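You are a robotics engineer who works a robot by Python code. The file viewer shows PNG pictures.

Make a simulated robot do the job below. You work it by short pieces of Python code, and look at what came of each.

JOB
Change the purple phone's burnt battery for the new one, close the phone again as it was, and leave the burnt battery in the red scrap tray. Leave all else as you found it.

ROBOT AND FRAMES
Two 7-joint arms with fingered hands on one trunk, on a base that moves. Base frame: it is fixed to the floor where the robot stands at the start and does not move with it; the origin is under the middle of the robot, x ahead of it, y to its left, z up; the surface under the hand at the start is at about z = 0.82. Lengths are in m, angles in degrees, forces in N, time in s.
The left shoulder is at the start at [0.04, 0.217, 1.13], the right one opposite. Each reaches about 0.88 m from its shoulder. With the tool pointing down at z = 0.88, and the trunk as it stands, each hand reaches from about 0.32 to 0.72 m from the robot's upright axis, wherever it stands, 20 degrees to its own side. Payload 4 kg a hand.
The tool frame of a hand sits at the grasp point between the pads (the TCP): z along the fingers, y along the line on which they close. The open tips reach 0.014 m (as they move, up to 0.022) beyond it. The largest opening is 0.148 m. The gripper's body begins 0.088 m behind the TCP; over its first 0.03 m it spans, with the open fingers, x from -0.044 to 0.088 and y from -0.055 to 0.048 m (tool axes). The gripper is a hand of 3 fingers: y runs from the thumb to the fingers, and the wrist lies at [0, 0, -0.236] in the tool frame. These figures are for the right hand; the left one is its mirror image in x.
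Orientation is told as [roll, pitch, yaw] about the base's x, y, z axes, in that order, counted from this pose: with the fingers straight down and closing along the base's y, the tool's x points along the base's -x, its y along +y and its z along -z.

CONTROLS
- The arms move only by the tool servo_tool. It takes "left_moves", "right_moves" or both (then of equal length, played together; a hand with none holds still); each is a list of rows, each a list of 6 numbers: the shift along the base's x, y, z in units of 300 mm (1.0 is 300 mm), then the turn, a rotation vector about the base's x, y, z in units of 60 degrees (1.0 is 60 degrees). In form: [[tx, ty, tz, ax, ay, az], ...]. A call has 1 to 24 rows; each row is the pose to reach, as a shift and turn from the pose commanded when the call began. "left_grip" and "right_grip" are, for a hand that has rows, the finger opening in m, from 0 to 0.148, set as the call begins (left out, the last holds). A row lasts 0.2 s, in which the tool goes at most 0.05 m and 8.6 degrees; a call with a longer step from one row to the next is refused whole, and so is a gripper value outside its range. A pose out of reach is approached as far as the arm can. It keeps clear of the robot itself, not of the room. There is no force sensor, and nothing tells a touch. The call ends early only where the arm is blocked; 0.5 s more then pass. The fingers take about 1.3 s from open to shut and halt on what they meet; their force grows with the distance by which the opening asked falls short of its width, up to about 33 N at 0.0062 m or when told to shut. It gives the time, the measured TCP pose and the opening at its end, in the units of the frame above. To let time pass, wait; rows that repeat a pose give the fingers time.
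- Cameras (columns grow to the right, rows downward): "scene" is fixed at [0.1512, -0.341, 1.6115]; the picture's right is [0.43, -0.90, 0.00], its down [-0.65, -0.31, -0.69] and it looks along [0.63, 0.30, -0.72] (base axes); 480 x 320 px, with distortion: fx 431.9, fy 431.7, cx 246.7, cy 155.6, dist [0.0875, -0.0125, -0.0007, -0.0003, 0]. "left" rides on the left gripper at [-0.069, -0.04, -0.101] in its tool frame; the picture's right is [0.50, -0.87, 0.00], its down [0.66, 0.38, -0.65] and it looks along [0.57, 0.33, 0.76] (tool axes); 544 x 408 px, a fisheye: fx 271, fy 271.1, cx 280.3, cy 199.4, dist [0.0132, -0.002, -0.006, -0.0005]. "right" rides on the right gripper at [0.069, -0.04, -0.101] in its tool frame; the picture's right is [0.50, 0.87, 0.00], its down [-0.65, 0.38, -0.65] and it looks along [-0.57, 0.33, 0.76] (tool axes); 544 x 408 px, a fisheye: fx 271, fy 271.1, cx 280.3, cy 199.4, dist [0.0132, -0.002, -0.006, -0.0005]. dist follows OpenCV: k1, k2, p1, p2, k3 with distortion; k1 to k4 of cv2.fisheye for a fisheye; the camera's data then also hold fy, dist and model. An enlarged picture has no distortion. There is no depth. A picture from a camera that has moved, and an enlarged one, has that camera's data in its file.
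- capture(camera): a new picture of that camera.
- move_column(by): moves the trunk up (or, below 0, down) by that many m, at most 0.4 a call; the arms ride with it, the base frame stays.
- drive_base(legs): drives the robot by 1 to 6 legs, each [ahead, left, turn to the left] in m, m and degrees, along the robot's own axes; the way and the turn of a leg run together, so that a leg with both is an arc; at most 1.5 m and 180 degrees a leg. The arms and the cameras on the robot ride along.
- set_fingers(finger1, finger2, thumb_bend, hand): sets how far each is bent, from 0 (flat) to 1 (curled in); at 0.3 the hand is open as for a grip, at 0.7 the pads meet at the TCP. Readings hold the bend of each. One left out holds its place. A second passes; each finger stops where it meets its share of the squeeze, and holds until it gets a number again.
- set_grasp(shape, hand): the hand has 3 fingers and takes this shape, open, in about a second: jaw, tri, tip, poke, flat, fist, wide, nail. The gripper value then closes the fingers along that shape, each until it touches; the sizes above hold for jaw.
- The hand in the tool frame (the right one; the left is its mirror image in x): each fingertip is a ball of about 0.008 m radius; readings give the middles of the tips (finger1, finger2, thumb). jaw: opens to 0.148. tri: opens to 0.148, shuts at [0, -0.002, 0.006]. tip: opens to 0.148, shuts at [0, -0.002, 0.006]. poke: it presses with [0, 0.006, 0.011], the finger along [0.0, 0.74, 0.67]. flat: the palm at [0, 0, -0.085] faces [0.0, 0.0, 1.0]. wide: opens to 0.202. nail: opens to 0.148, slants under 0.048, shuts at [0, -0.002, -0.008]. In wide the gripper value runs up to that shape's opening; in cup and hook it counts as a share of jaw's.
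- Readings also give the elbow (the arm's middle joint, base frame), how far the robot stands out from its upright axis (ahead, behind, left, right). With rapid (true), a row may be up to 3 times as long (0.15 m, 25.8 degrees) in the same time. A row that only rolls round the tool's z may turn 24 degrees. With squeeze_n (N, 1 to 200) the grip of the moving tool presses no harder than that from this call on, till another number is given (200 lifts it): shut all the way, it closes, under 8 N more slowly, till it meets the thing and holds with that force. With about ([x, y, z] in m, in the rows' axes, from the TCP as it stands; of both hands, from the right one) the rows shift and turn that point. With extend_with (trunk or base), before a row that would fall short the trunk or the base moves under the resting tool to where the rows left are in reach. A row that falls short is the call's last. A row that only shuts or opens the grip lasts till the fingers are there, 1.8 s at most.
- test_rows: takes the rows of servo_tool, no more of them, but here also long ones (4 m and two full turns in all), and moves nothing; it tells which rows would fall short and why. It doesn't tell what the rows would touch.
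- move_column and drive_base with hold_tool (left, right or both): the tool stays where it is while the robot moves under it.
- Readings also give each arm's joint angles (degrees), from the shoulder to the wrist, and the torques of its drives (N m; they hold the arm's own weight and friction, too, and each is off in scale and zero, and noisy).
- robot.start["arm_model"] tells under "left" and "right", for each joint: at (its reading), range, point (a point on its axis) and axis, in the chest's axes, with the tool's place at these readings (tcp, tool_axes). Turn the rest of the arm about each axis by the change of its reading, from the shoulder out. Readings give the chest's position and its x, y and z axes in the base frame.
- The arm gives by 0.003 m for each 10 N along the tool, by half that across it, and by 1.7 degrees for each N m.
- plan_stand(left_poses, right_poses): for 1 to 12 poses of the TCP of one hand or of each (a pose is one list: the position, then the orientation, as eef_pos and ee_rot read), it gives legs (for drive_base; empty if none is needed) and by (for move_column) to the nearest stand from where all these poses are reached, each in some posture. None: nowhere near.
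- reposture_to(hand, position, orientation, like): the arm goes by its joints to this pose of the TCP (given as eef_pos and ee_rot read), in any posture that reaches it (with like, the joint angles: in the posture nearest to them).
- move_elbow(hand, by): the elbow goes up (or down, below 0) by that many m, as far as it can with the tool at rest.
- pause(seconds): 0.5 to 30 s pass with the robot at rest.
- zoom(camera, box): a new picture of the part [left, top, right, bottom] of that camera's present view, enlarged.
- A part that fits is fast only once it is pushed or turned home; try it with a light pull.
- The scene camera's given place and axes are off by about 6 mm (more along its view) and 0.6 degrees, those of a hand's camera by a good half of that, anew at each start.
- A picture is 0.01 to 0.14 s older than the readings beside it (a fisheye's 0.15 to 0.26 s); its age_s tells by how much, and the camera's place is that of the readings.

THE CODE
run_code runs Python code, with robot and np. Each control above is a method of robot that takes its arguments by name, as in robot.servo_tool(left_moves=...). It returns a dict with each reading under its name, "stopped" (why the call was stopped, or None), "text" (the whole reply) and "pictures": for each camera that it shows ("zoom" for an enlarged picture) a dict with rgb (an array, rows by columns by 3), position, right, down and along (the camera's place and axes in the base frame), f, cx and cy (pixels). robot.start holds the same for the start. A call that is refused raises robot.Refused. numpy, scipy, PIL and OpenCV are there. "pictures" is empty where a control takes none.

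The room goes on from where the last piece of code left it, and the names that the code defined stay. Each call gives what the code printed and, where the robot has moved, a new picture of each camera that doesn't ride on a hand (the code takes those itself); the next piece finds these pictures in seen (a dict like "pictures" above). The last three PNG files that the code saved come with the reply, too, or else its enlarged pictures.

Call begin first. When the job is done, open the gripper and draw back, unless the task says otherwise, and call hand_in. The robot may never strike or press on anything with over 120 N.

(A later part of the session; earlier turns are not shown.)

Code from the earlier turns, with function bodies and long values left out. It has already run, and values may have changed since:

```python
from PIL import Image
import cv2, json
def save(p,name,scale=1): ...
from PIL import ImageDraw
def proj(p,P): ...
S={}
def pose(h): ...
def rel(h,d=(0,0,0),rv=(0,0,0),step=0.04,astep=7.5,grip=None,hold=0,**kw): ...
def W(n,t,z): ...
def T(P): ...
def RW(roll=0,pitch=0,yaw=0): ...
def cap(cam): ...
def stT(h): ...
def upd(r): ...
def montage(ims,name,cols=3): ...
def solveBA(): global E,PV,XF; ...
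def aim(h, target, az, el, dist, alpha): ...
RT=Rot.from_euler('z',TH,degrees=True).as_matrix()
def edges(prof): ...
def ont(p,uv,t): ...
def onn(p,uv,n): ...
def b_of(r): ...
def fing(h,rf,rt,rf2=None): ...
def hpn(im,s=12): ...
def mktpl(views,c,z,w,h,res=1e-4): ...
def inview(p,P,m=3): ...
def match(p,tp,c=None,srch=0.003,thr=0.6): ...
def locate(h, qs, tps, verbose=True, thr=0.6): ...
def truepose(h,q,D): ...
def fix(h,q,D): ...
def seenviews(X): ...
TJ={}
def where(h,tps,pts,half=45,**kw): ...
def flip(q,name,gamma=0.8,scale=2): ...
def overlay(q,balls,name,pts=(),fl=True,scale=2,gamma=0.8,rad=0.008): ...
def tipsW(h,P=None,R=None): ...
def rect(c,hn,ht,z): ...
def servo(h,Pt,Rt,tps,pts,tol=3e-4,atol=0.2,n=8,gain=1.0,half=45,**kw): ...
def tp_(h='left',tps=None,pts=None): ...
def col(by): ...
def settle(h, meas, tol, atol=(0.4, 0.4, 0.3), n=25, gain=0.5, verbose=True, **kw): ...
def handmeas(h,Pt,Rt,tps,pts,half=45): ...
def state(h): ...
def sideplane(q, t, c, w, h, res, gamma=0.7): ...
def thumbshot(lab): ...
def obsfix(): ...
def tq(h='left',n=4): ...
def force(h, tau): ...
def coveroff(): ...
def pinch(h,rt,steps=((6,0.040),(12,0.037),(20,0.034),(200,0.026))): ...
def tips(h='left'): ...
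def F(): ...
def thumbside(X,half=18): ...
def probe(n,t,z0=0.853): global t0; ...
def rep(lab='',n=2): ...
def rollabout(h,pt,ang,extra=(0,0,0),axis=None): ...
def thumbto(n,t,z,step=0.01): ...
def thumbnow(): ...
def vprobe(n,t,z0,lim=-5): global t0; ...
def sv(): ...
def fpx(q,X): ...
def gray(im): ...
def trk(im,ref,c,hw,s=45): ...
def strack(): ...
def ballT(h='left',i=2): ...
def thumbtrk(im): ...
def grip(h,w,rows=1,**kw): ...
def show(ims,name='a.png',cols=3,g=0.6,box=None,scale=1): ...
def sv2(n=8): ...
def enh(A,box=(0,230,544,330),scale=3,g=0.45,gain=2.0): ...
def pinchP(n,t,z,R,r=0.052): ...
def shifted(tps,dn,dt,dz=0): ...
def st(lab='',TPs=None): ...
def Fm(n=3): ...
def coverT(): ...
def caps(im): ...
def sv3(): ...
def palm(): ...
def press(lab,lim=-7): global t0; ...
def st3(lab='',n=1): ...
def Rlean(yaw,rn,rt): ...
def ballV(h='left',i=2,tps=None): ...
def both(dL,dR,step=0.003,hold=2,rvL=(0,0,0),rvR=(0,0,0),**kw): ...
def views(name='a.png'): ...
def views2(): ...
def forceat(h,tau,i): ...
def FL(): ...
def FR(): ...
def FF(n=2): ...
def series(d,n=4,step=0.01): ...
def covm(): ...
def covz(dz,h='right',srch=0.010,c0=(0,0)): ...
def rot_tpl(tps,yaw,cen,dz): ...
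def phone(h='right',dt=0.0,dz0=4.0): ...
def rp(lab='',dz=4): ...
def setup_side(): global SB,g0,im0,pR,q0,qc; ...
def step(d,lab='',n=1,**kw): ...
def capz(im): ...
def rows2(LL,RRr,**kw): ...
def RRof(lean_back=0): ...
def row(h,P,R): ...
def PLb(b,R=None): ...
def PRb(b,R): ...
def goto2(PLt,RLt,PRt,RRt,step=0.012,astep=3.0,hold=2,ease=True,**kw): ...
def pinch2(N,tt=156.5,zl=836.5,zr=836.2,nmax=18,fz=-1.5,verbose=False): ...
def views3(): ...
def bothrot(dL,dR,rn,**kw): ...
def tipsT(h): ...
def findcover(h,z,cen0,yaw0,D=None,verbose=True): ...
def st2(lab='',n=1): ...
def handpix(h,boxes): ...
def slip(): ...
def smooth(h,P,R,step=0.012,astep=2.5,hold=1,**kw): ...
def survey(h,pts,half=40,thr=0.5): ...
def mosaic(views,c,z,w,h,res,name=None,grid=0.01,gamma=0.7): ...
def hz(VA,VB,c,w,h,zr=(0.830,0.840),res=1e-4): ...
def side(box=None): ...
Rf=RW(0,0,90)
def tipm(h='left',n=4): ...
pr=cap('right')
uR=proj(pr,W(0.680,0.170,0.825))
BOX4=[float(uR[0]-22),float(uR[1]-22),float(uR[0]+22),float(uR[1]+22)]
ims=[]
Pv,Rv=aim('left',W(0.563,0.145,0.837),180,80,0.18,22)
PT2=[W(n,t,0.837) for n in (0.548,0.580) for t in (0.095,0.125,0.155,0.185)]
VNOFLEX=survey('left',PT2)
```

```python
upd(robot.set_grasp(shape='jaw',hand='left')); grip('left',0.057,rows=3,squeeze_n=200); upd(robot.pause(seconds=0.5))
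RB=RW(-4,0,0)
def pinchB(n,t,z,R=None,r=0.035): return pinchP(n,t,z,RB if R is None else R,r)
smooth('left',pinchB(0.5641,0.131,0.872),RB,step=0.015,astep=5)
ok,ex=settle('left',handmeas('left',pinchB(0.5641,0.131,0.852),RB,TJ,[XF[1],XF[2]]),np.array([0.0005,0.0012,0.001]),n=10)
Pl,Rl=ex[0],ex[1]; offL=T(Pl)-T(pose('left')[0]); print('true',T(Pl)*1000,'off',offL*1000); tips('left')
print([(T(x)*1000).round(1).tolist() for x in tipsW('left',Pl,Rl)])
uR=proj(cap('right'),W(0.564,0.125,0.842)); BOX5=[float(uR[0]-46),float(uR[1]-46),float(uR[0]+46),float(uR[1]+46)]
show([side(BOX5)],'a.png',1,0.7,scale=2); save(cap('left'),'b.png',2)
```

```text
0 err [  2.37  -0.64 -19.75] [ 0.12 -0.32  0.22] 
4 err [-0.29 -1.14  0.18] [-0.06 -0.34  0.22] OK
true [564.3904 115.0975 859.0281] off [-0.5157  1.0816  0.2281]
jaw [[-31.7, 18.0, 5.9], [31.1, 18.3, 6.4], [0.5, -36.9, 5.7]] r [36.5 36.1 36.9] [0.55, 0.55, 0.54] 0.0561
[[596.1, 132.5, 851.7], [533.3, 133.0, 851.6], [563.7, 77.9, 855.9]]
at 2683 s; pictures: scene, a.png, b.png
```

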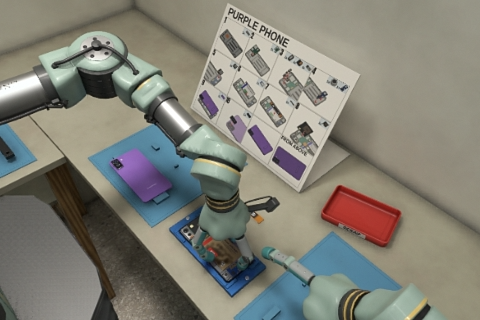

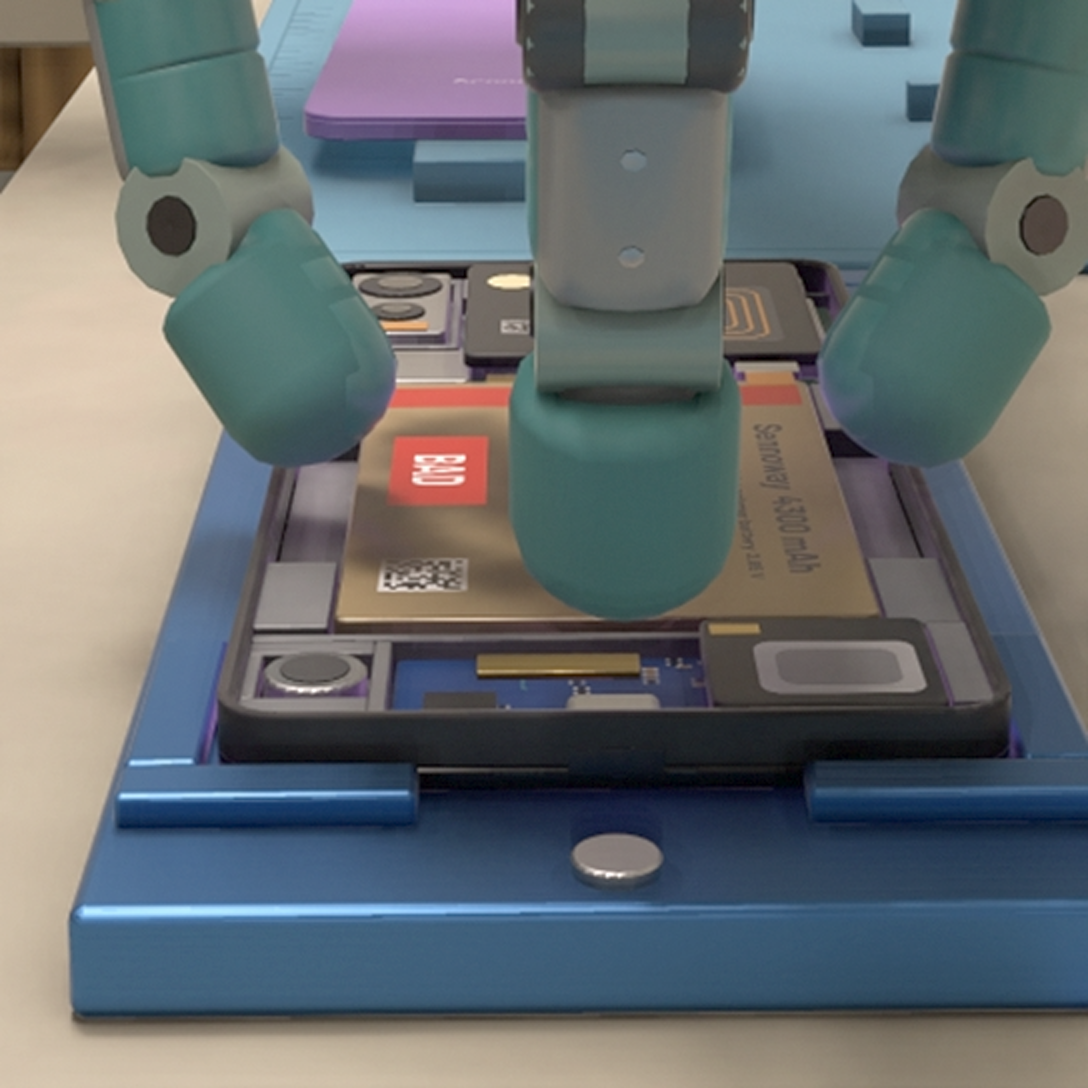

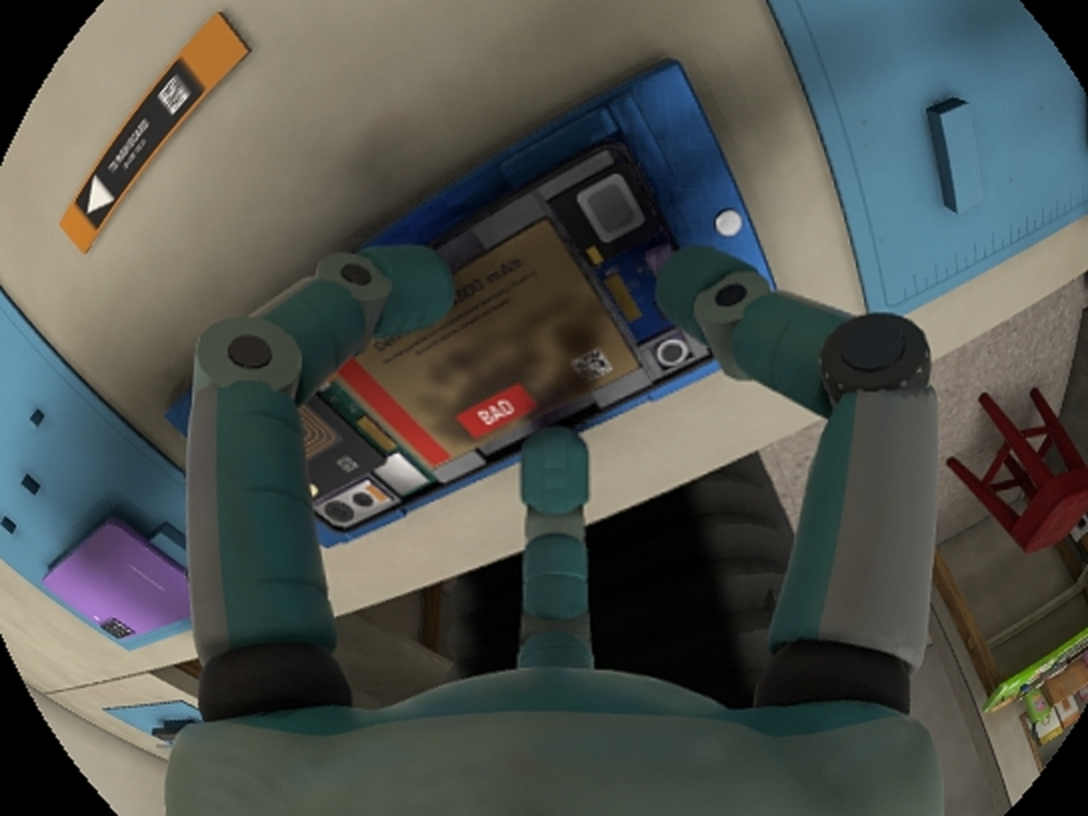

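```python
def balls(h='left',off=None):
    off=offL if off is None else off
    return np.array([T(x)+off for x in tipsW(h)])*1000
def st2(n=2):
    o=[];f=[];w=[]
    for i in range(n):
        upd(robot.pause(seconds=0.5)); o.append(balls()); f.append(F()); w.append(S['left_grip_width'])
    b=np.mean(o,0); f=np.mean(f,0)
    print('f1',b[0].round(1),'f2',b[1].round(1),'th',b[2].round(1),'w %.1f'%(np.mean(w)*1000),'F',f.round(1)); return b,f
grip('left',0.0535,rows=3); t0=tq('left',4).mean(0); st2()
ims=[side(BOX5)]
rel('left',W(0,0,-0.003),step=0.001,hold=2); st2()
for i in range(8):
    rel('left',W(0,0,-0.001),hold=2); b,f=st2(3)
    if f[2]<-3.5: break
ims.append(side(BOX5)); show(ims,'a.png',2,0.7,scale=1.5)
```

```text
f1 [593.9 131.6 851.8] f2 [533.9 131.7 852.1] th [564.8  79.7 855.8] w 51.7 F [-0.1  0.   0.5]
f1 [593.1 131.3 850.2] f2 [533.1 131.5 850.5] th [564.   79.4 854.1] w 51.7 F [0.  0.1 0. ]
f1 [593.8 131.1 846.8] f2 [533.8 131.3 847.1] th [564.7  79.3 850.8] w 51.7 F [0.1 0.2 0.1]
f1 [592.2 130.4 846. ] f2 [532.2 130.6 846.3] th [563.1  78.5 850. ] w 51.7 F [-0.1 -0.1 -0. ]
f1 [593.  131.5 847. ] f2 [533.  131.7 847.3] th [563.8  79.7 851. ] w 52.4 F [-0.1 -0.1 -1. ]
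f1 [593.5 132.2 846.1] f2 [534.  132.8 847. ] th [564.3  80.4 850.1] w 52.8 F [ 0.2  0.3 -2.2]
f1 [593.5 132.3 846.2] f2 [534.  133.5 847. ] th [564.4  80.4 850.1] w 52.7 F [-0.   0.6 -4.3]
at 2700 s; pictures: scene, a.png
```

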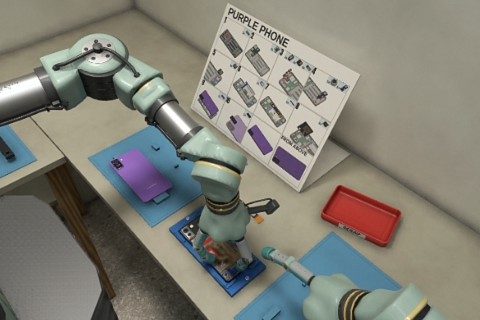

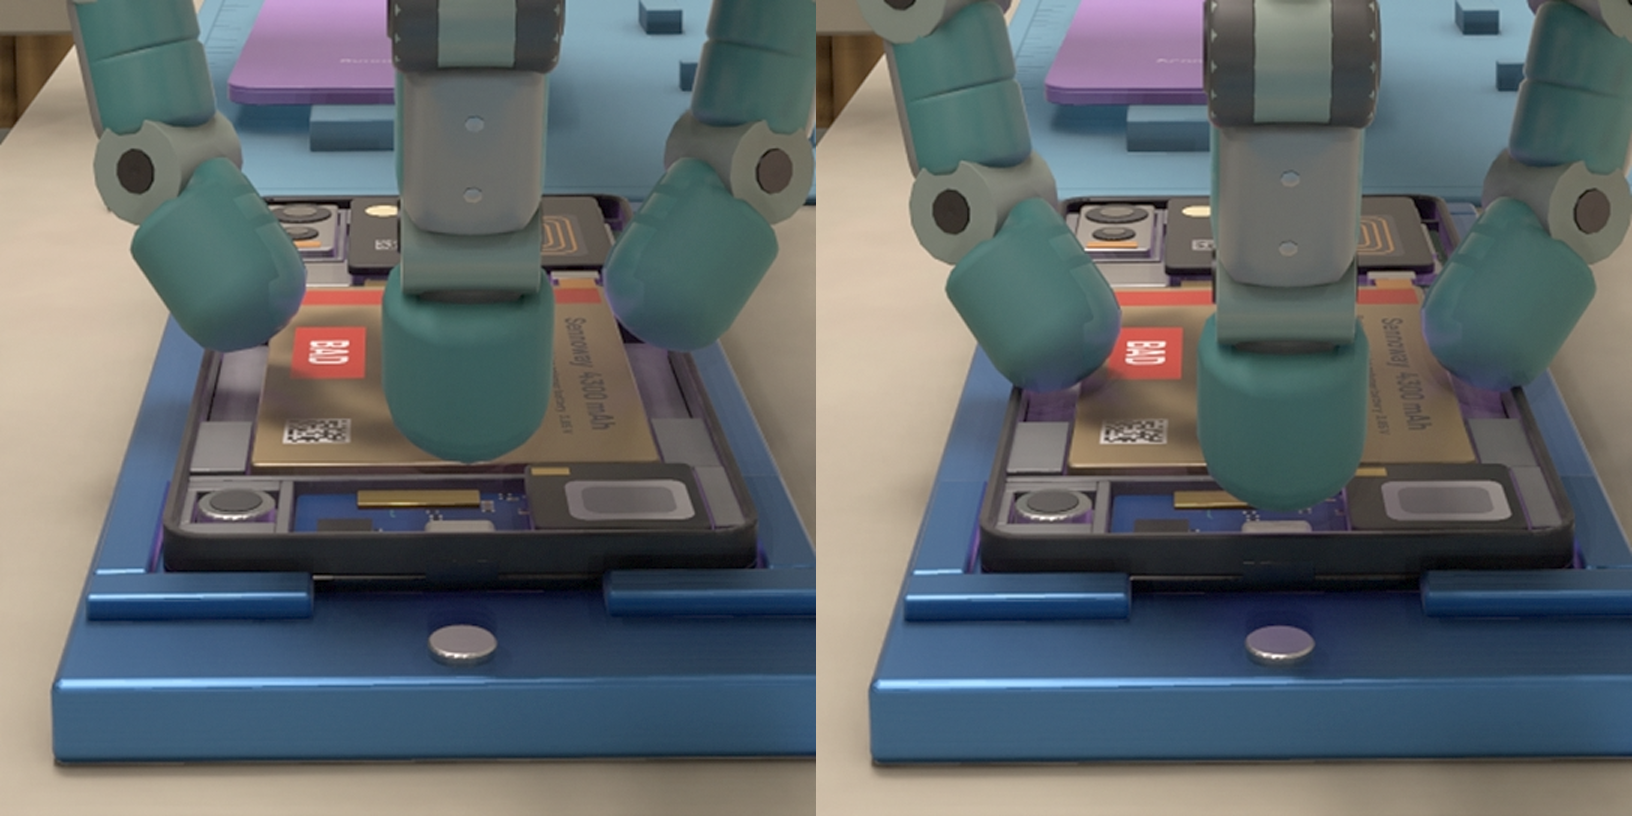

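```python
def orthoV(p,t,cn,cz,w,h,res,grid=0.005,gamma=0.7):
    Wd=int(round(w/res));H=int(round(h/res)); u,v=np.meshgrid(np.arange(Wd),np.arange(H))
    P=np.stack([cn+(u-Wd/2)*res,np.full(u.shape,t),cz-(v-H/2)*res],-1)@RT.T
    uv=proj(p,P).astype(np.float32); im=cv2.remap(np.asarray(p['rgb']).astype(np.uint8),uv[...,0],uv[...,1],cv2.INTER_CUBIC)
    im=((im/255.)**gamma*255).astype(np.uint8)
    if grid:
        I=Image.fromarray(im); D=ImageDraw.Draw(I,'RGBA')
        for k in range(int(np.ceil((cz-h/2)/grid)),int(np.floor((cz+h/2)/grid))+1):
            vv=H/2-(k*grid-cz)/res; D.line([(0,vv),(Wd,vv)],fill=(255,255,0,50)); D.text((2,vv),'%.0f'%(k*grid*1000),fill=(255,60,60,255))
        for k in range(int(np.ceil((cn-w/2)/grid)),int(np.floor((cn+w/2)/grid))+1):
            uu=Wd/2+(k*grid-cn)/res; D.line([(uu,0),(uu,H)],fill=(255,255,0,50)); D.text((uu+2,2),'%.0f'%(k*grid*1000),fill=(255,60,60,255))
        im=np.array(I)
    return im
def zq(box): return robot.zoom(camera='right',box=box)['pictures']['zoom']
q=zq(BOX5); DR=locate('right',[q],TJ,thr=0.4)
im0=orthoV(fix('right',q,DR),0.132,0.564,0.845,0.09,0.035,7e-5)
rel('left',W(0,0,0.008),step=0.003,hold=1); grip('left',0.059,rows=3)
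RB=RW(-18,0,0)
smooth('left',pinchB(0.5636,0.132,0.854,r=0.037),RB,step=0.004,astep=3)
ok,ex=settle('left',handmeas('left',pinchB(0.5636,0.132,0.851,r=0.037),RB,TJ,[XF[1],XF[2]]),np.array([0.0005,0.0012,0.0008]),n=10)
Pl,Rl=ex[0],ex[1]; offL=T(Pl)-T(pose('left')[0]); print('true',T(Pl)*1000,'off',offL*1000); tips('left'); t0=tq('left',3).mean(0); st2()
im1=orthoV(fix('right',zq(BOX5),DR),0.132,0.564,0.845,0.09,0.035,7e-5)
montage([im0,im1],'a.png',1)
```

```text
locate right [] rms mm -1.000
0 err [ 0.12  1.36 -2.53] [ 0.01  0.13 -0.43] 
2 err [-0.47  1.08  0.43] [ 0.11  0.09 -0.22] OK
true [564.07   115.1825 861.9921] off [-0.0954 -0.1529  0.0921]
jaw [[-31.8, 19.0, 6.3], [32.0, 18.8, 6.6], [-0.1, -37.9, 5.9]] r [37.  37.1 37.9] [0.54, 0.54, 0.54] 0.0584
f1 [595.9 131.4 850.2] f2 [532.1 130.9 849.8] th [564.4  77.4 868.2] w 58.4 F [-0.   0.1  0.3]
at 2709 s; pictures: scene, a.png
```

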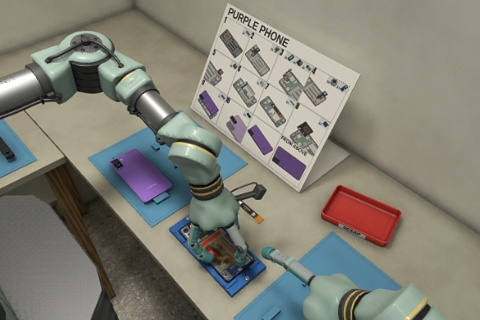

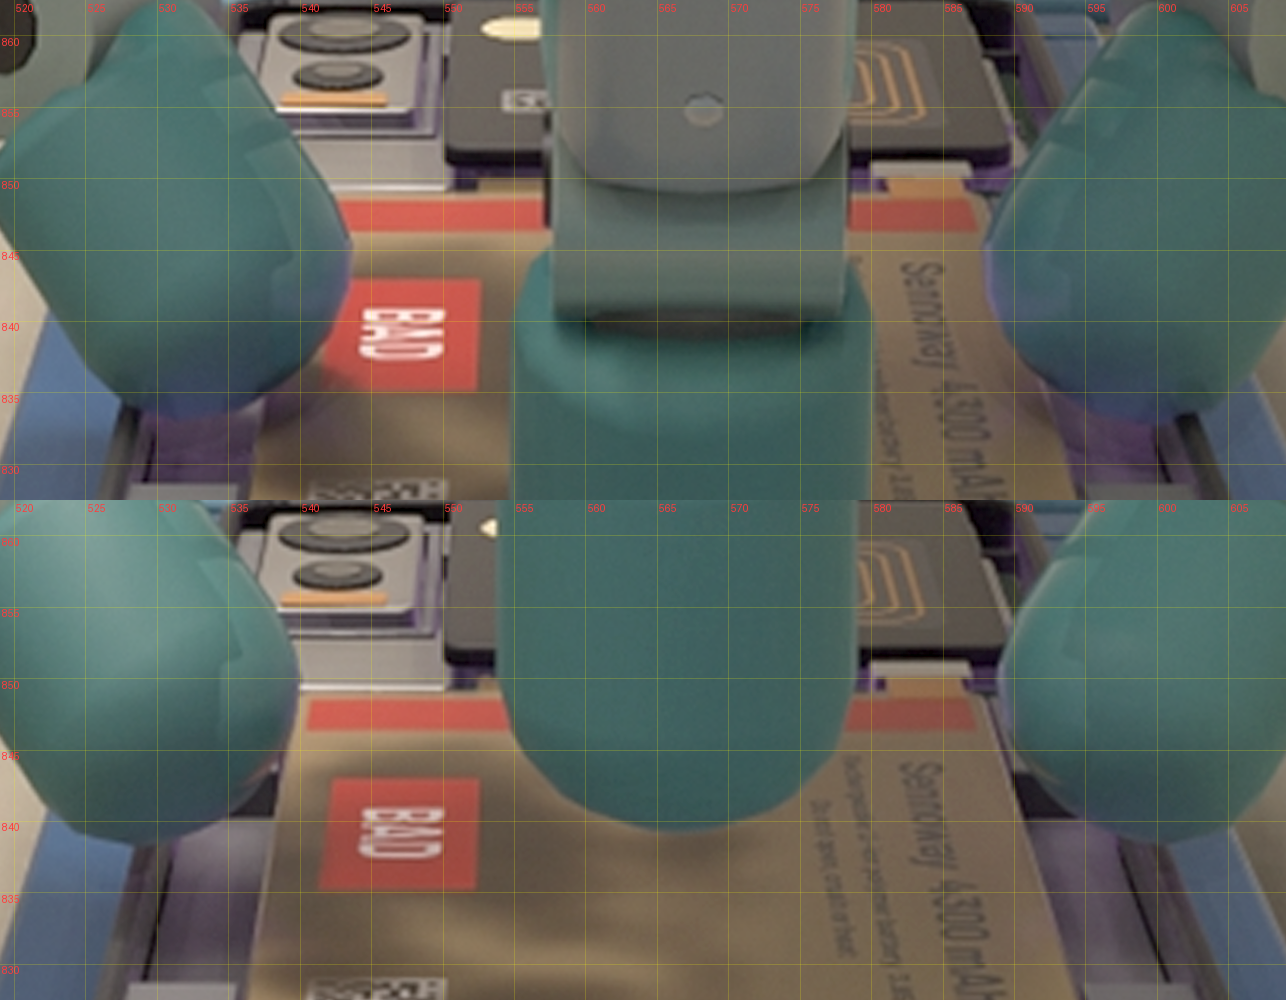

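```python
def fext(t=0.132,box=None,cn=0.564,cz=0.848,ret=False,half=0.0185):
    p=fix('right',zq(box or BOX5),DR); res=1e-4
    im=orthoV(p,t,cn,cz,0.08,0.03,res,grid=0,gamma=1).astype(float); im=cv2.GaussianBlur(im,(0,0),1.2)
    s=im.sum(2)+1; m=((im[...,1]-im[...,0])/s>0.045)|(((im[...,2]-im[...,0])/s>0.06)&((im[...,1]-im[...,0])/s>0.0))
    m=cv2.morphologyEx(m.astype(np.uint8),cv2.MORPH_OPEN,np.ones((5,5)))
    n=cn+(np.arange(m.shape[1])-m.shape[1]/2)*res; z=cz-(np.arange(m.shape[0])-m.shape[0]/2)*res
    L=m[:,n<cn-half]; Rr=m[:,n>cn+half]; nl=n[n<cn-half]; nr=n[n>cn+half]
    cl=np.where(L.sum(0)>20)[0]; cr=np.where(Rr.sum(0)>20)[0]
    a=nl[cl.max()]*1000; b=nr[cr.min()]*1000
    zl=z[L[:,max(0,cl.max()-15)]>0].mean()*1000; zr=z[Rr[:,cr.min()+15]>0].mean()*1000
    if ret: return a,b,zl,zr,m
    return a,b,zl,zr
a,b,zl,zr,m=fext(ret=True); print(a,b,zl,zr); Image.fromarray(m*255).save('b.png')
for i in range(9):
    a,b,zl,zr=fext(); e=564.5-(a+b)/2
    rel('left',W(np.clip(e*0.5,-0.7,0.7)/1000,0,-0.001),hold=2); bb,f=st2(3); print('   ext',np.round(fext(),1))
    if f[2]<-3.5: break
Image.fromarray(orthoV(fix('right',zq(BOX5),DR),0.132,0.564,0.845,0.09,0.035,7e-5)).save('a.png')
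```

```text
539.5 589.0 850.5213592233008 850.9008547008548
f1 [596.3 131.3 849.6] f2 [532.5 130.8 849.3] th [564.7  77.2 867.6] w 58.4 F [-0.1 -0.2 -0.1]
   ext [539.5 589.  850.  850.3]
f1 [595.8 132.2 849. ] f2 [532.  131.6 848.6] th [564.3  78.1 867. ] w 58.4 F [-0.1  0.4  0.7]
   ext [539.1 588.8 848.9 848.8]
f1 [596.2 131.8 848.6] f2 [532.4 131.3 848.3] th [564.7  77.7 866.6] w 58.4 F [0.1 0.6 0.9]
   ext [539.5 589.2 848.4 848.9]
f1 [596.4 132.2 846.3] f2 [532.6 131.8 845.9] th [564.8  78.2 864.3] w 58.4 F [0.  0.3 0.3]
   ext [539.8 589.7 847.  848.1]
f1 [596.1 132.7 845.9] f2 [532.3 132.3 845.5] th [564.5  78.7 863.9] w 58.4 F [0.  0.2 0.6]
   ext [539.6 589.3 846.8 847.2]
f1 [595.  132.1 845.7] f2 [531.2 131.7 845.4] th [563.4  78.1 863.7] w 58.4 F [0.  0.3 0.6]
   ext [539.3 589.  845.7 846. ]
f1 [595.  132.  844.1] f2 [531.3 132.4 843.7] th [563.6  78.8 861.8] w 58.5 F [-0.   0.1 -0.1]
   ext [539.7 589.4 844.4 845.2]
f1 [595.8 132.4 843.5] f2 [532.4 131.8 843. ] th [564.4  78.5 860.8] w 58.4 F [-0.2  0.2 -2.7]
   ext [539.4 588.8 844.6 844.8]
f1 [596.2 133.3 843.9] f2 [531.3 132.8 842.9] th [564.5  78.8 860.9] w 58.8 F [ 0.3 -0.7 -5.2]
   ext [539.6 589.4 844.4 845.5]
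at 2730 s; pictures: scene, b.png, a.png
```

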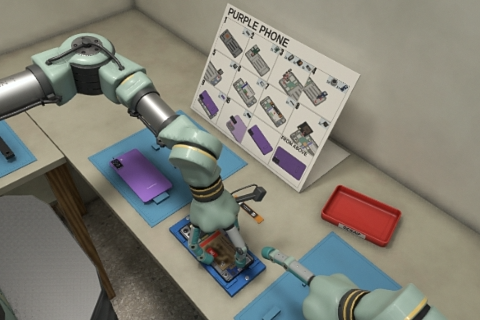

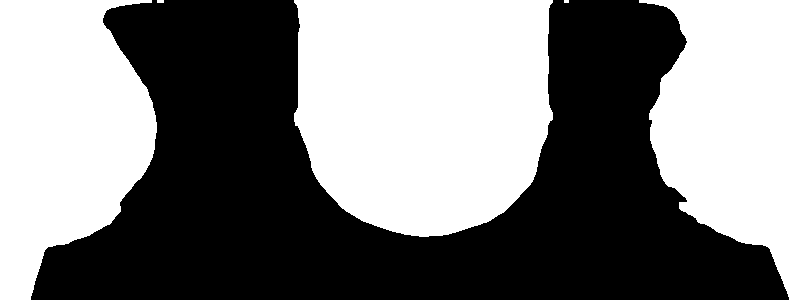

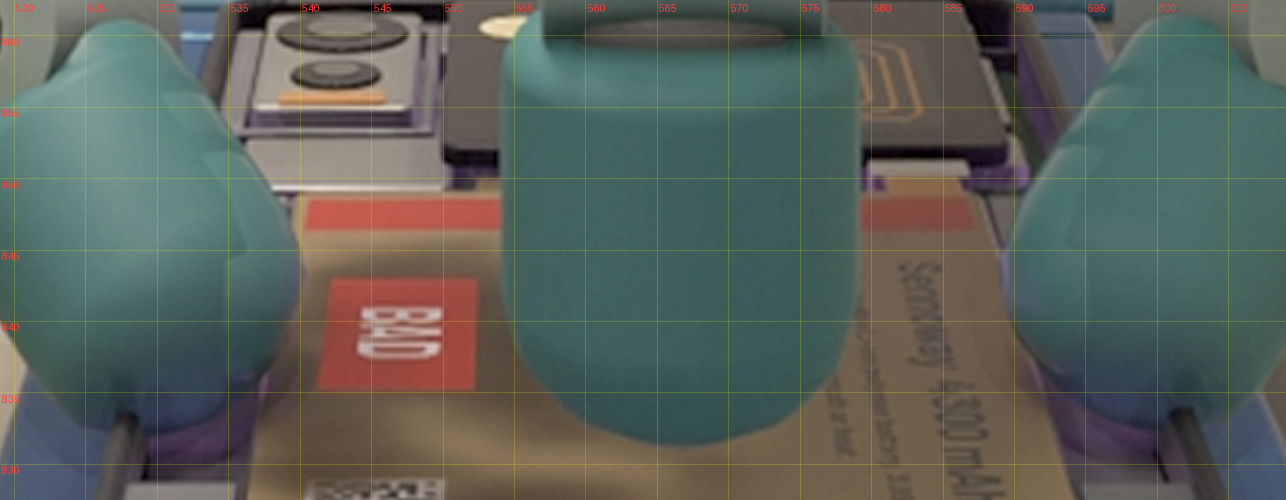

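```python
def vimg(): return orthoV(fix('right',zq(BOX5),DR),0.132,0.564,0.843,0.09,0.04,8e-5)
rel('left',W(0,0,0.0005),hold=2); st2()
ims=[]
for w in (0.052,0.044):
    grip('left',w,rows=3,squeeze_n=10); st2(); print('   ext',np.round(fext(),1)); ims.append(vimg())
montage(ims,'a.png',1); tips('left')
```

```text
f1 [595.6 132.6 843.8] f2 [531.2 134.  844.5] th [564.   79.9 861.4] w 58.1 F [-0.5 -0.2 -5. ]
f1 [592.3 131.5 843.5] f2 [532.9 130.3 844. ] th [562.8  81.4 858.9] w 53.0 F [ 0.1 -1.4 -2.1]
   ext [541.3 587.3 842.9 843.4]
f1 [593.9 130.4 843.6] f2 [533.8 130.8 843.3] th [563.7  95.2 857.6] w 48.0 F [ 0.3 -6.4 -0.2]
   ext [541.4 587.2 843.  843.4]
jaw [[-30.2, 14.6, 5.8], [29.9, 15.3, 5.9], [0.2, -23.0, 3.1]] r [33.5 33.6 23. ] [0.56, 0.56, 0.59] 0.048
at 2736 s; pictures: scene, a.png
```

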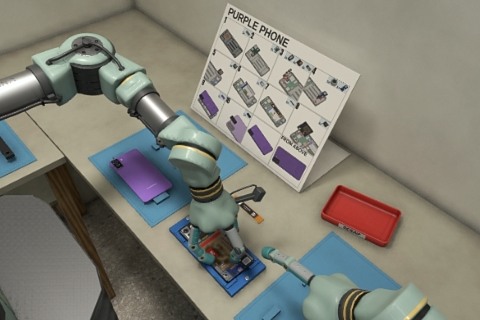

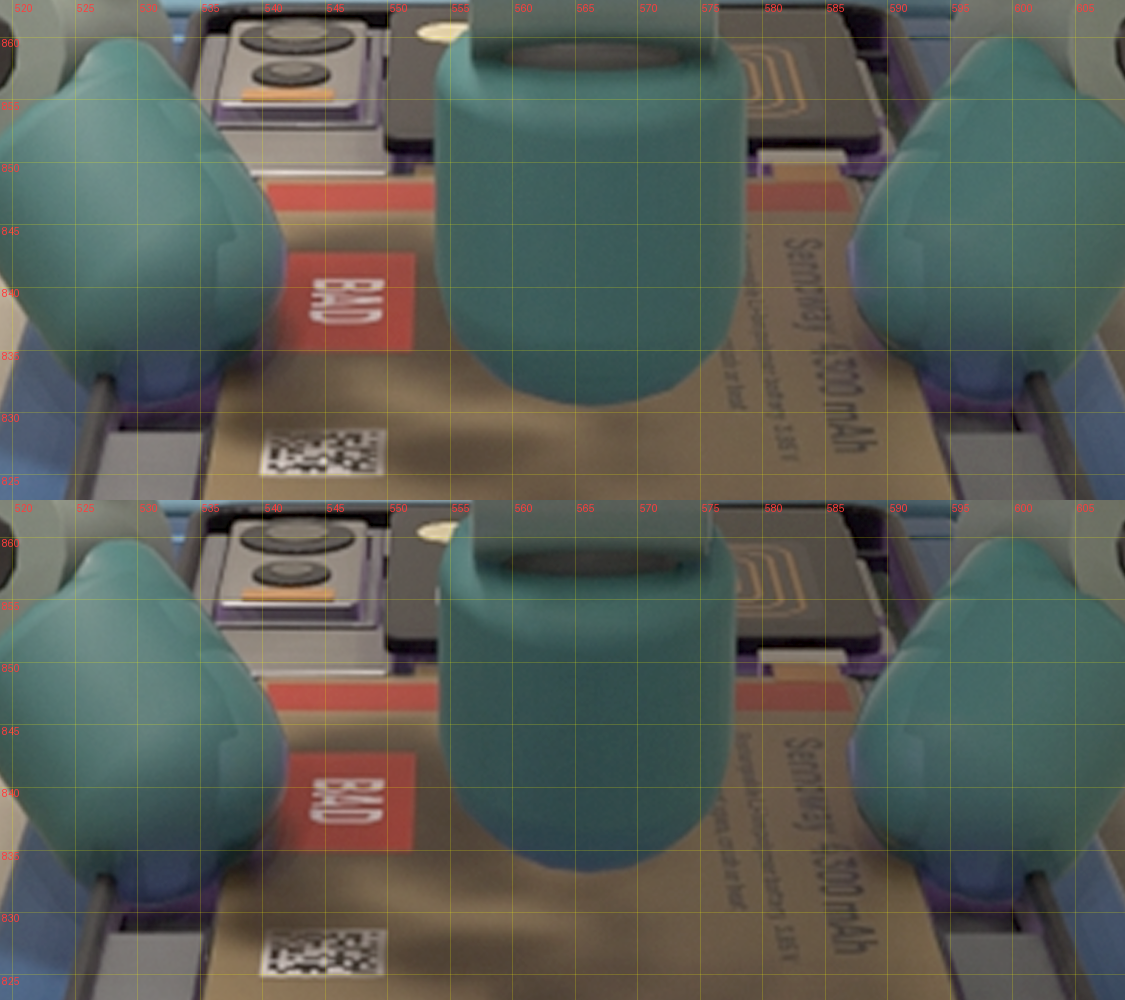

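```python
REF=side(BOX5); Image.fromarray(REF).resize((1088,1088)).save('b.png')
def trk2(im,ref,box,m=14):
    x0,y0,x1,y1=box; g=lambda a: cv2.GaussianBlur(cv2.cvtColor(a,cv2.COLOR_RGB2GRAY).astype(np.float32),(0,0),0.8)
    A=g(ref)[y0:y1,x0:x1]; B=g(im)[max(0,y0-m):y1+m,max(0,x0-m):x1+m]
    r=cv2.matchTemplate(B,A,cv2.TM_CCOEFF_NORMED); j,i=np.unravel_index(r.argmax(),r.shape)
    sub=lambda a,b,c:0.5*(a-c)/(a-2*b+c) if a-2*b+c<0 else 0
    dx=i+(sub(*r[j,i-1:i+2]) if 0<i<r.shape[1]-1 else 0)-(x0-max(0,x0-m)); dy=j+(sub(*r[j-1:j+2,i]) if 0<j<r.shape[0]-1 else 0)-(y0-max(0,y0-m))
    return np.array([dx,-dy])/4.9,r.max()
BX={'bat':(182,274,240,300),'motor':(125,320,195,352),'spk':(360,305,480,352),'screw':(280,412,336,448)}
def mon():
    im=side(BOX5); o={k:trk2(im,REF,b) for k,b in BX.items()}
    s=o['screw'][0]; print('    ',{k:(v[0]-s).round(2).tolist() for k,v in o.items() if k!='screw'},[round(float(v[1]),2) for v in o.values()]); return im
mon()
for i in range(3):
    rel('left',W(0,0.001,0),hold=2); st2(); mon()
for i in range(3):
    rel('left',W(0,0,0.001),hold=2); st2(); im=mon()
show([im],'a.png',1,0.7,scale=2)
```

```text
{'bat': [-0.0, -0.0], 'motor': [0.0, -0.0], 'spk': [-0.0, -0.0]} [1.0, 1.0, 1.0, 1.0]
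f1 [594.7 129.4 842.7] f2 [534.7 129.3 842.7] th [564.4  95.  857.2] w 47.5 F [-0.3 -4.3  1.1]
     {'bat': [0.03, -0.02], 'motor': [0.04, -0.02], 'spk': [-0.02, -0.02]} [0.98, 0.97, 0.99, 0.99]
f1 [594.9 129.6 842.6] f2 [534.9 129.5 842.6] th [564.6  95.2 857.1] w 47.7 F [ 0.6 -4.3  0.6]
     {'bat': [0.06, -0.01], 'motor': [0.05, -0.02], 'spk': [0.06, -0.01]} [0.98, 0.96, 0.99, 0.98]
f1 [594.2 129.9 843.6] f2 [532.5 130.7 843.7] th [563.3  96.7 857.9] w 47.1 F [ 0.5 -2.3  1.3]
     {'bat': [0.02, -0.03], 'motor': [0.03, -0.03], 'spk': [-0.03, -0.03]} [0.99, 0.99, 0.99, 1.0]
f1 [594.6 130.8 844.8] f2 [532.9 131.4 844.8] th [563.8  97.5 859.2] w 47.1 F [-0.2 -2.7  2.6]
     {'bat': [0.23, 0.96], 'motor': [0.25, 0.53], 'spk': [0.25, 0.56]} [0.98, 0.96, 0.97, 0.99]
f1 [594.6 130.8 844.9] f2 [532.9 131.4 844.9] th [563.8  97.5 859.3] w 47.1 F [ 0.1 -3.2  2.1]
     {'bat': [0.22, 0.99], 'motor': [0.25, 0.57], 'spk': [0.26, 0.61]} [0.99, 0.97, 0.98, 0.99]
f1 [594.6 131.3 846.4] f2 [533.3 131.1 846.5] th [564.2  97.3 860.7] w 47.1 F [ 1.2 -4.4  1.7]
     {'bat': [0.29, 1.87], 'motor': [0.31, 0.93], 'spk': [0.38, 0.87]} [0.98, 0.92, 0.9, 0.99]
at 2746 s; pictures: scene, b.png, a.png
```

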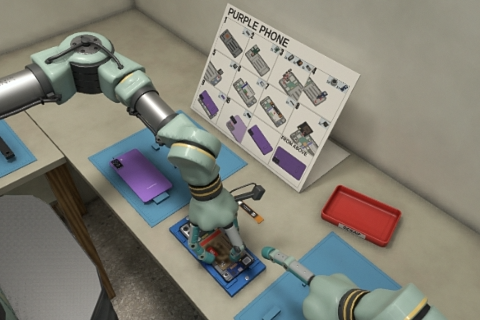

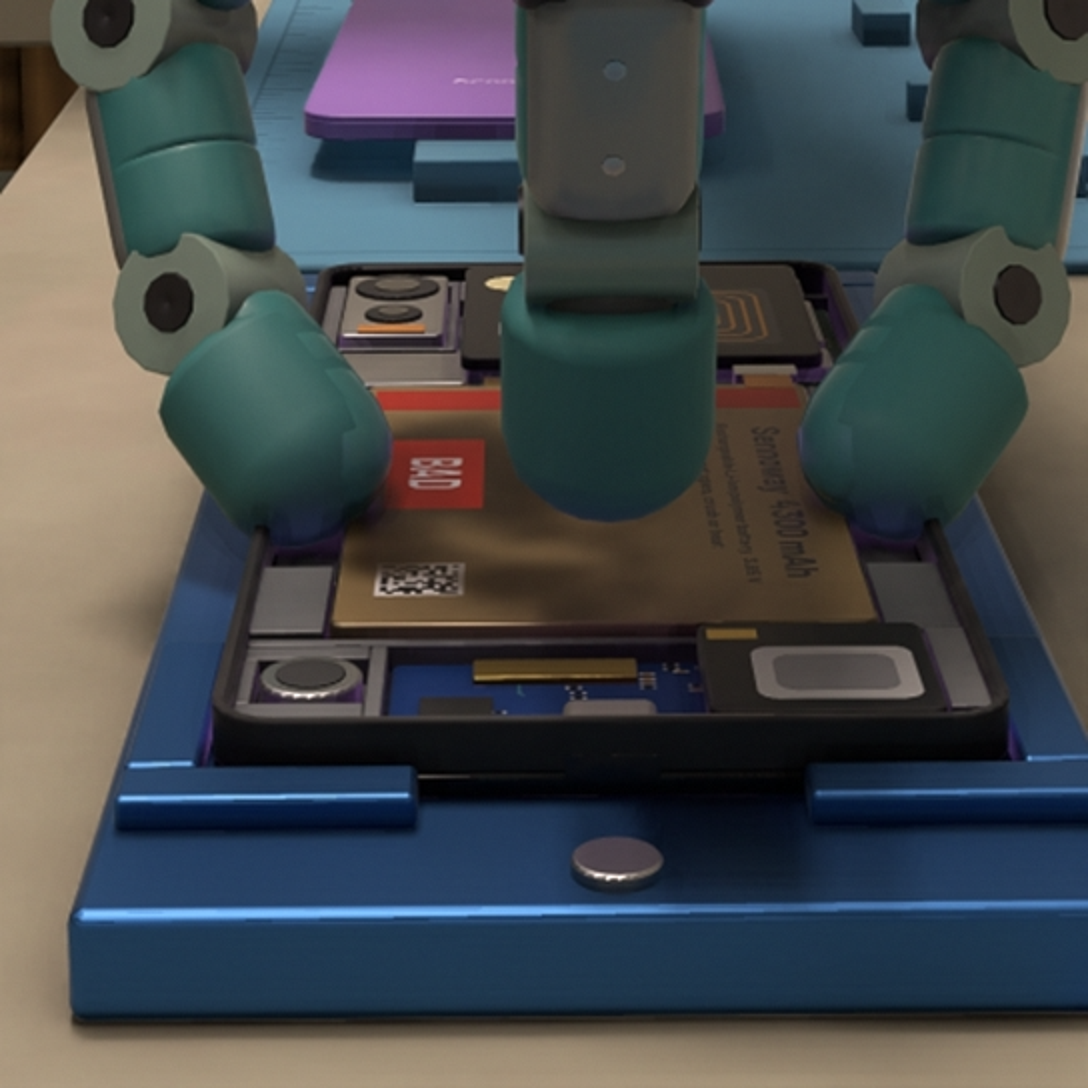

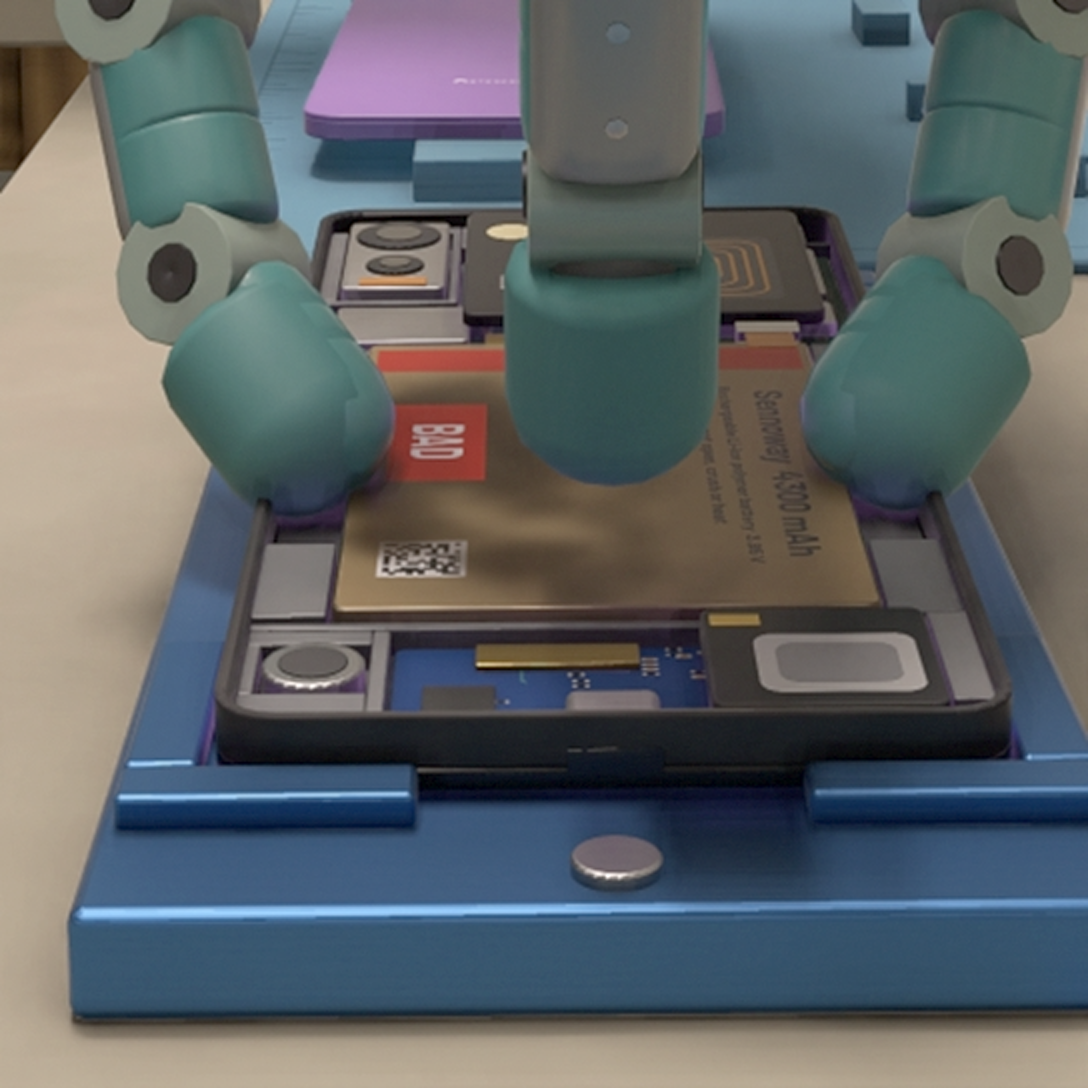

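```python
for i in range(6):
    rel('left',W(0,0,-0.001),hold=2); b,f=st2(); im=mon()
    if f[2]<-0.3 and b[0][2]<844: break
ims=[im]
for i in range(9):
    rel('left',W(0.001,0,0),hold=2); b,f=st2(); im=mon()
    if np.hypot(f[0],f[1])>11: break
ims.append(im)
show(ims,'a.png',2,0.7,scale=1.5)
```

```text
f1 [593.6 131.6 845.8] f2 [533.2 131.2 845.6] th [564.1  97.3 859.9] w 47.1 F [ 0.2 -3.7  2.3]
     {'bat': [0.29, 1.42], 'motor': [0.32, 0.79], 'spk': [0.34, 0.8]} [0.99, 0.95, 0.95, 0.99]
f1 [593.  130.9 845.5] f2 [533.1 130.8 845.2] th [564.   97.  859.5] w 47.1 F [ 0.  -3.6  2.1]
     {'bat': [0.3, 0.97], 'motor': [0.33, 0.63], 'spk': [0.36, 0.69]} [0.99, 0.98, 0.98, 0.99]
f1 [593.7 131.8 843.7] f2 [533.8 131.7 843.4] th [564.7  97.9 857.7] w 47.1 F [ 0.  -3.3  2. ]
     {'bat': [0.32, 0.31], 'motor': [0.35, 0.38], 'spk': [0.3, 0.53]} [0.98, 0.99, 0.99, 0.99]
f1 [593.8 131.9 843.8] f2 [533.9 131.9 843.3] th [564.7  98.  857.7] w 47.1 F [ 0.3 -3.8  0.3]
     {'bat': [0.35, 0.31], 'motor': [0.39, 0.39], 'spk': [0.37, 0.51]} [0.98, 0.94, 0.99, 0.98]
f1 [593.  131.9 843.7] f2 [533.6 130.5 843.7] th [564.   98.  857.7] w 47.1 F [ 1.6 -5.1 -1.1]
     {'bat': [0.35, 0.15], 'motor': [0.38, 0.17], 'spk': [0.38, 0.22]} [0.98, 0.97, 0.99, 0.99]
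f1 [594.7 131.8 844.6] f2 [534.  130.8 843.6] th [564.3  98.3 857.5] w 47.2 F [ 2.7 -4.5 -1.4]
     {'bat': [0.34, 0.02], 'motor': [0.37, 0.02], 'spk': [0.38, 0.07]} [0.99, 0.99, 0.99, 0.99]
f1 [594.5 130.8 844.5] f2 [534.7 129.  843.4] th [565.1  96.5 857.3] w 47.1 F [ 3.7 -5.7 -2.5]
     {'bat': [0.36, 0.03], 'motor': [0.4, 0.01], 'spk': [0.39, 0.06]} [0.98, 0.97, 1.0, 0.97]
f1 [595.  130.7 844.5] f2 [533.5 129.6 843.5] th [565.6  96.4 857.3] w 47.5 F [ 4.4 -5.6 -2.2]
     {'bat': [0.37, 0.01], 'motor': [0.42, -0.01], 'spk': [0.4, 0.05]} [0.98, 0.96, 0.99, 0.96]
f1 [593.  131.8 843.6] f2 [533.7 131.  842.4] th [565.8  97.7 856.2] w 47.5 F [ 5.3 -5.  -1.9]
     {'bat': [0.25, 0.01], 'motor': [0.29, -0.01], 'spk': [0.28, 0.04]} [0.97, 0.96, 0.99, 0.95]
f1 [593.4 131.9 843.5] f2 [532.7 130.4 842.9] th [566.2  97.9 856.1] w 47.5 F [ 5.8 -5.  -2.4]
     {'bat': [0.37, -0.02], 'motor': [0.41, -0.03], 'spk': [0.39, 0.01]} [0.97, 0.95, 0.99, 0.96]
f1 [595.4 131.7 844. ] f2 [534.6 130.3 843.8] th [568.1  97.9 856.9] w 47.3 F [ 6.8 -5.1 -2.4]
     {'bat': [0.3, 0.0], 'motor': [0.35, -0.01], 'spk': [0.37, 0.02]} [0.98, 0.98, 0.99, 0.98]
f1 [595.8 131.5 844. ] f2 [534.9 130.9 843.7] th [568.5  97.7 857. ] w 47.8 F [ 7.4 -6.2 -3.3]
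     {'bat': [0.29, -0.01], 'motor': [0.34, -0.02], 'spk': [0.35, 0.0]} [0.97, 0.98, 0.99, 0.98]
f1 [594.  130.5 843.4] f2 [534.2 130.3 843.5] th [567.9  97.1 856.7] w 47.8 F [ 8.4 -5.4 -2.8]
     {'bat': [0.29, -0.01], 'motor': [0.34, -0.02], 'spk': [0.34, 0.0]} [0.98, 0.99, 0.99, 0.98]
f1 [594.  130.1 844.4] f2 [533.3 130.9 844.4] th [568.8  96.6 857.9] w 47.8 F [ 8.7 -5.3 -1.5]
     {'bat': [0.27, -0.02], 'motor': [0.32, -0.03], 'spk': [0.32, -0.0]} [0.98, 0.98, 0.98, 0.97]
at 2770 s; pictures: scene, a.png
```

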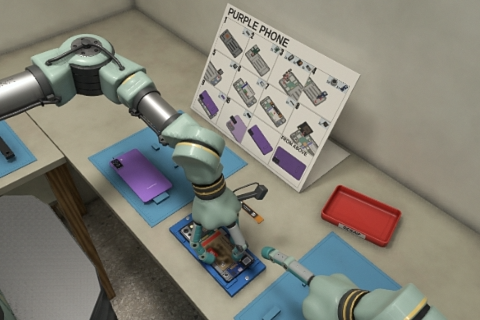

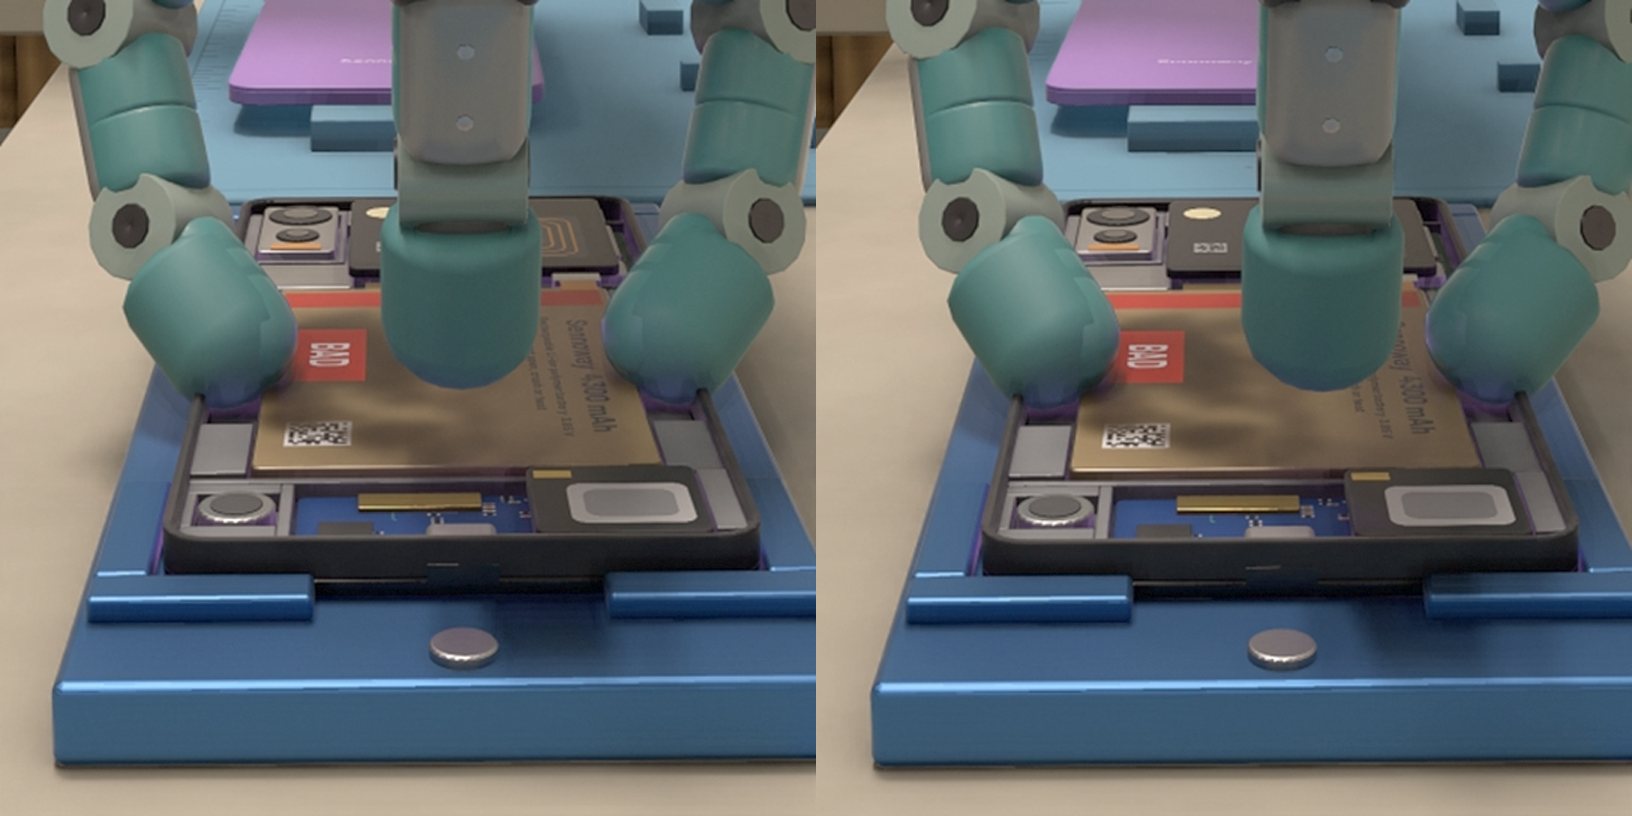

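```python
ims=[]
def relshift():
    im=side(BOX5); o={k:trk2(im,REF,b)[0] for k,b in BX.items()}; d=o['bat']-(o['motor']+o['spk'])/2
    print('     rel',d.round(2),'frame',((o['motor']+o['spk'])/2-o['screw']).round(2)); return d,im
f=Fm(2)
for i in range(12):
    dz=0.0005 if f[2]<-0.5 else 0
    rel('left',W(0.001,0,dz),hold=2); b,f=st2(); d,im=relshift()
    if np.hypot(f[0],f[1])>15.5 or abs(d[0]+0.05)>0.2: break
show([im],'a.png',1,0.7,scale=2); stT('left')
```

```text
f1 [595.7 132.2 846.1] f2 [534.6 131.1 844.7] th [570.6  97.4 858.7] w 47.8 F [ 9.3 -5.8 -1.7]
     rel [-0.04  0.  ] frame [ 0.34 -0.01]
f1 [594.9 132.1 846.5] f2 [535.  131.2 844.9] th [571.1  97.6 858.7] w 47.7 F [ 9.5 -4.7 -0.9]
     rel [-0.04  0.  ] frame [ 0.31 -0.01]
f1 [594.9 130.7 845.4] f2 [533.8 129.8 844.7] th [571.   96.3 857.6] w 47.9 F [ 9.8 -6.1 -1.3]
     rel [-0.04  0.  ] frame [0.32 0.  ]
f1 [586.4 127.6 849.6] f2 [533.9 130.1 842.6] th [570.1  95.2 858. ] w 46.5 F [13.  -4.1  0.2]
     rel [-0.03  0.02] frame [ 0.33 -0.01]
f1 [588.9 126.8 850.1] f2 [535.2 128.7 843.9] th [572.5  94.4 858.5] w 46.3 F [13.8 -4.4 -1. ]
     rel [-0.03  0.02] frame [ 0.32 -0.  ]
f1 [588.5 127.4 850.3] f2 [534.8 128.6 844.2] th [572.2  95.  858.7] w 46.4 F [12.8 -2.2  0.8]
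     rel [ 0.38 -0.03] frame [ 0.41 -0.06]
left ntz [0.5723 0.1181 0.8544] rpyT [-18.1    0.7    0.22] w 0.0464 q [89.9, 7.0, -101.4, 93.3, -108.6, 71.3, -23.7] t 2781.6
at 2782 s; pictures: scene, a.png
```

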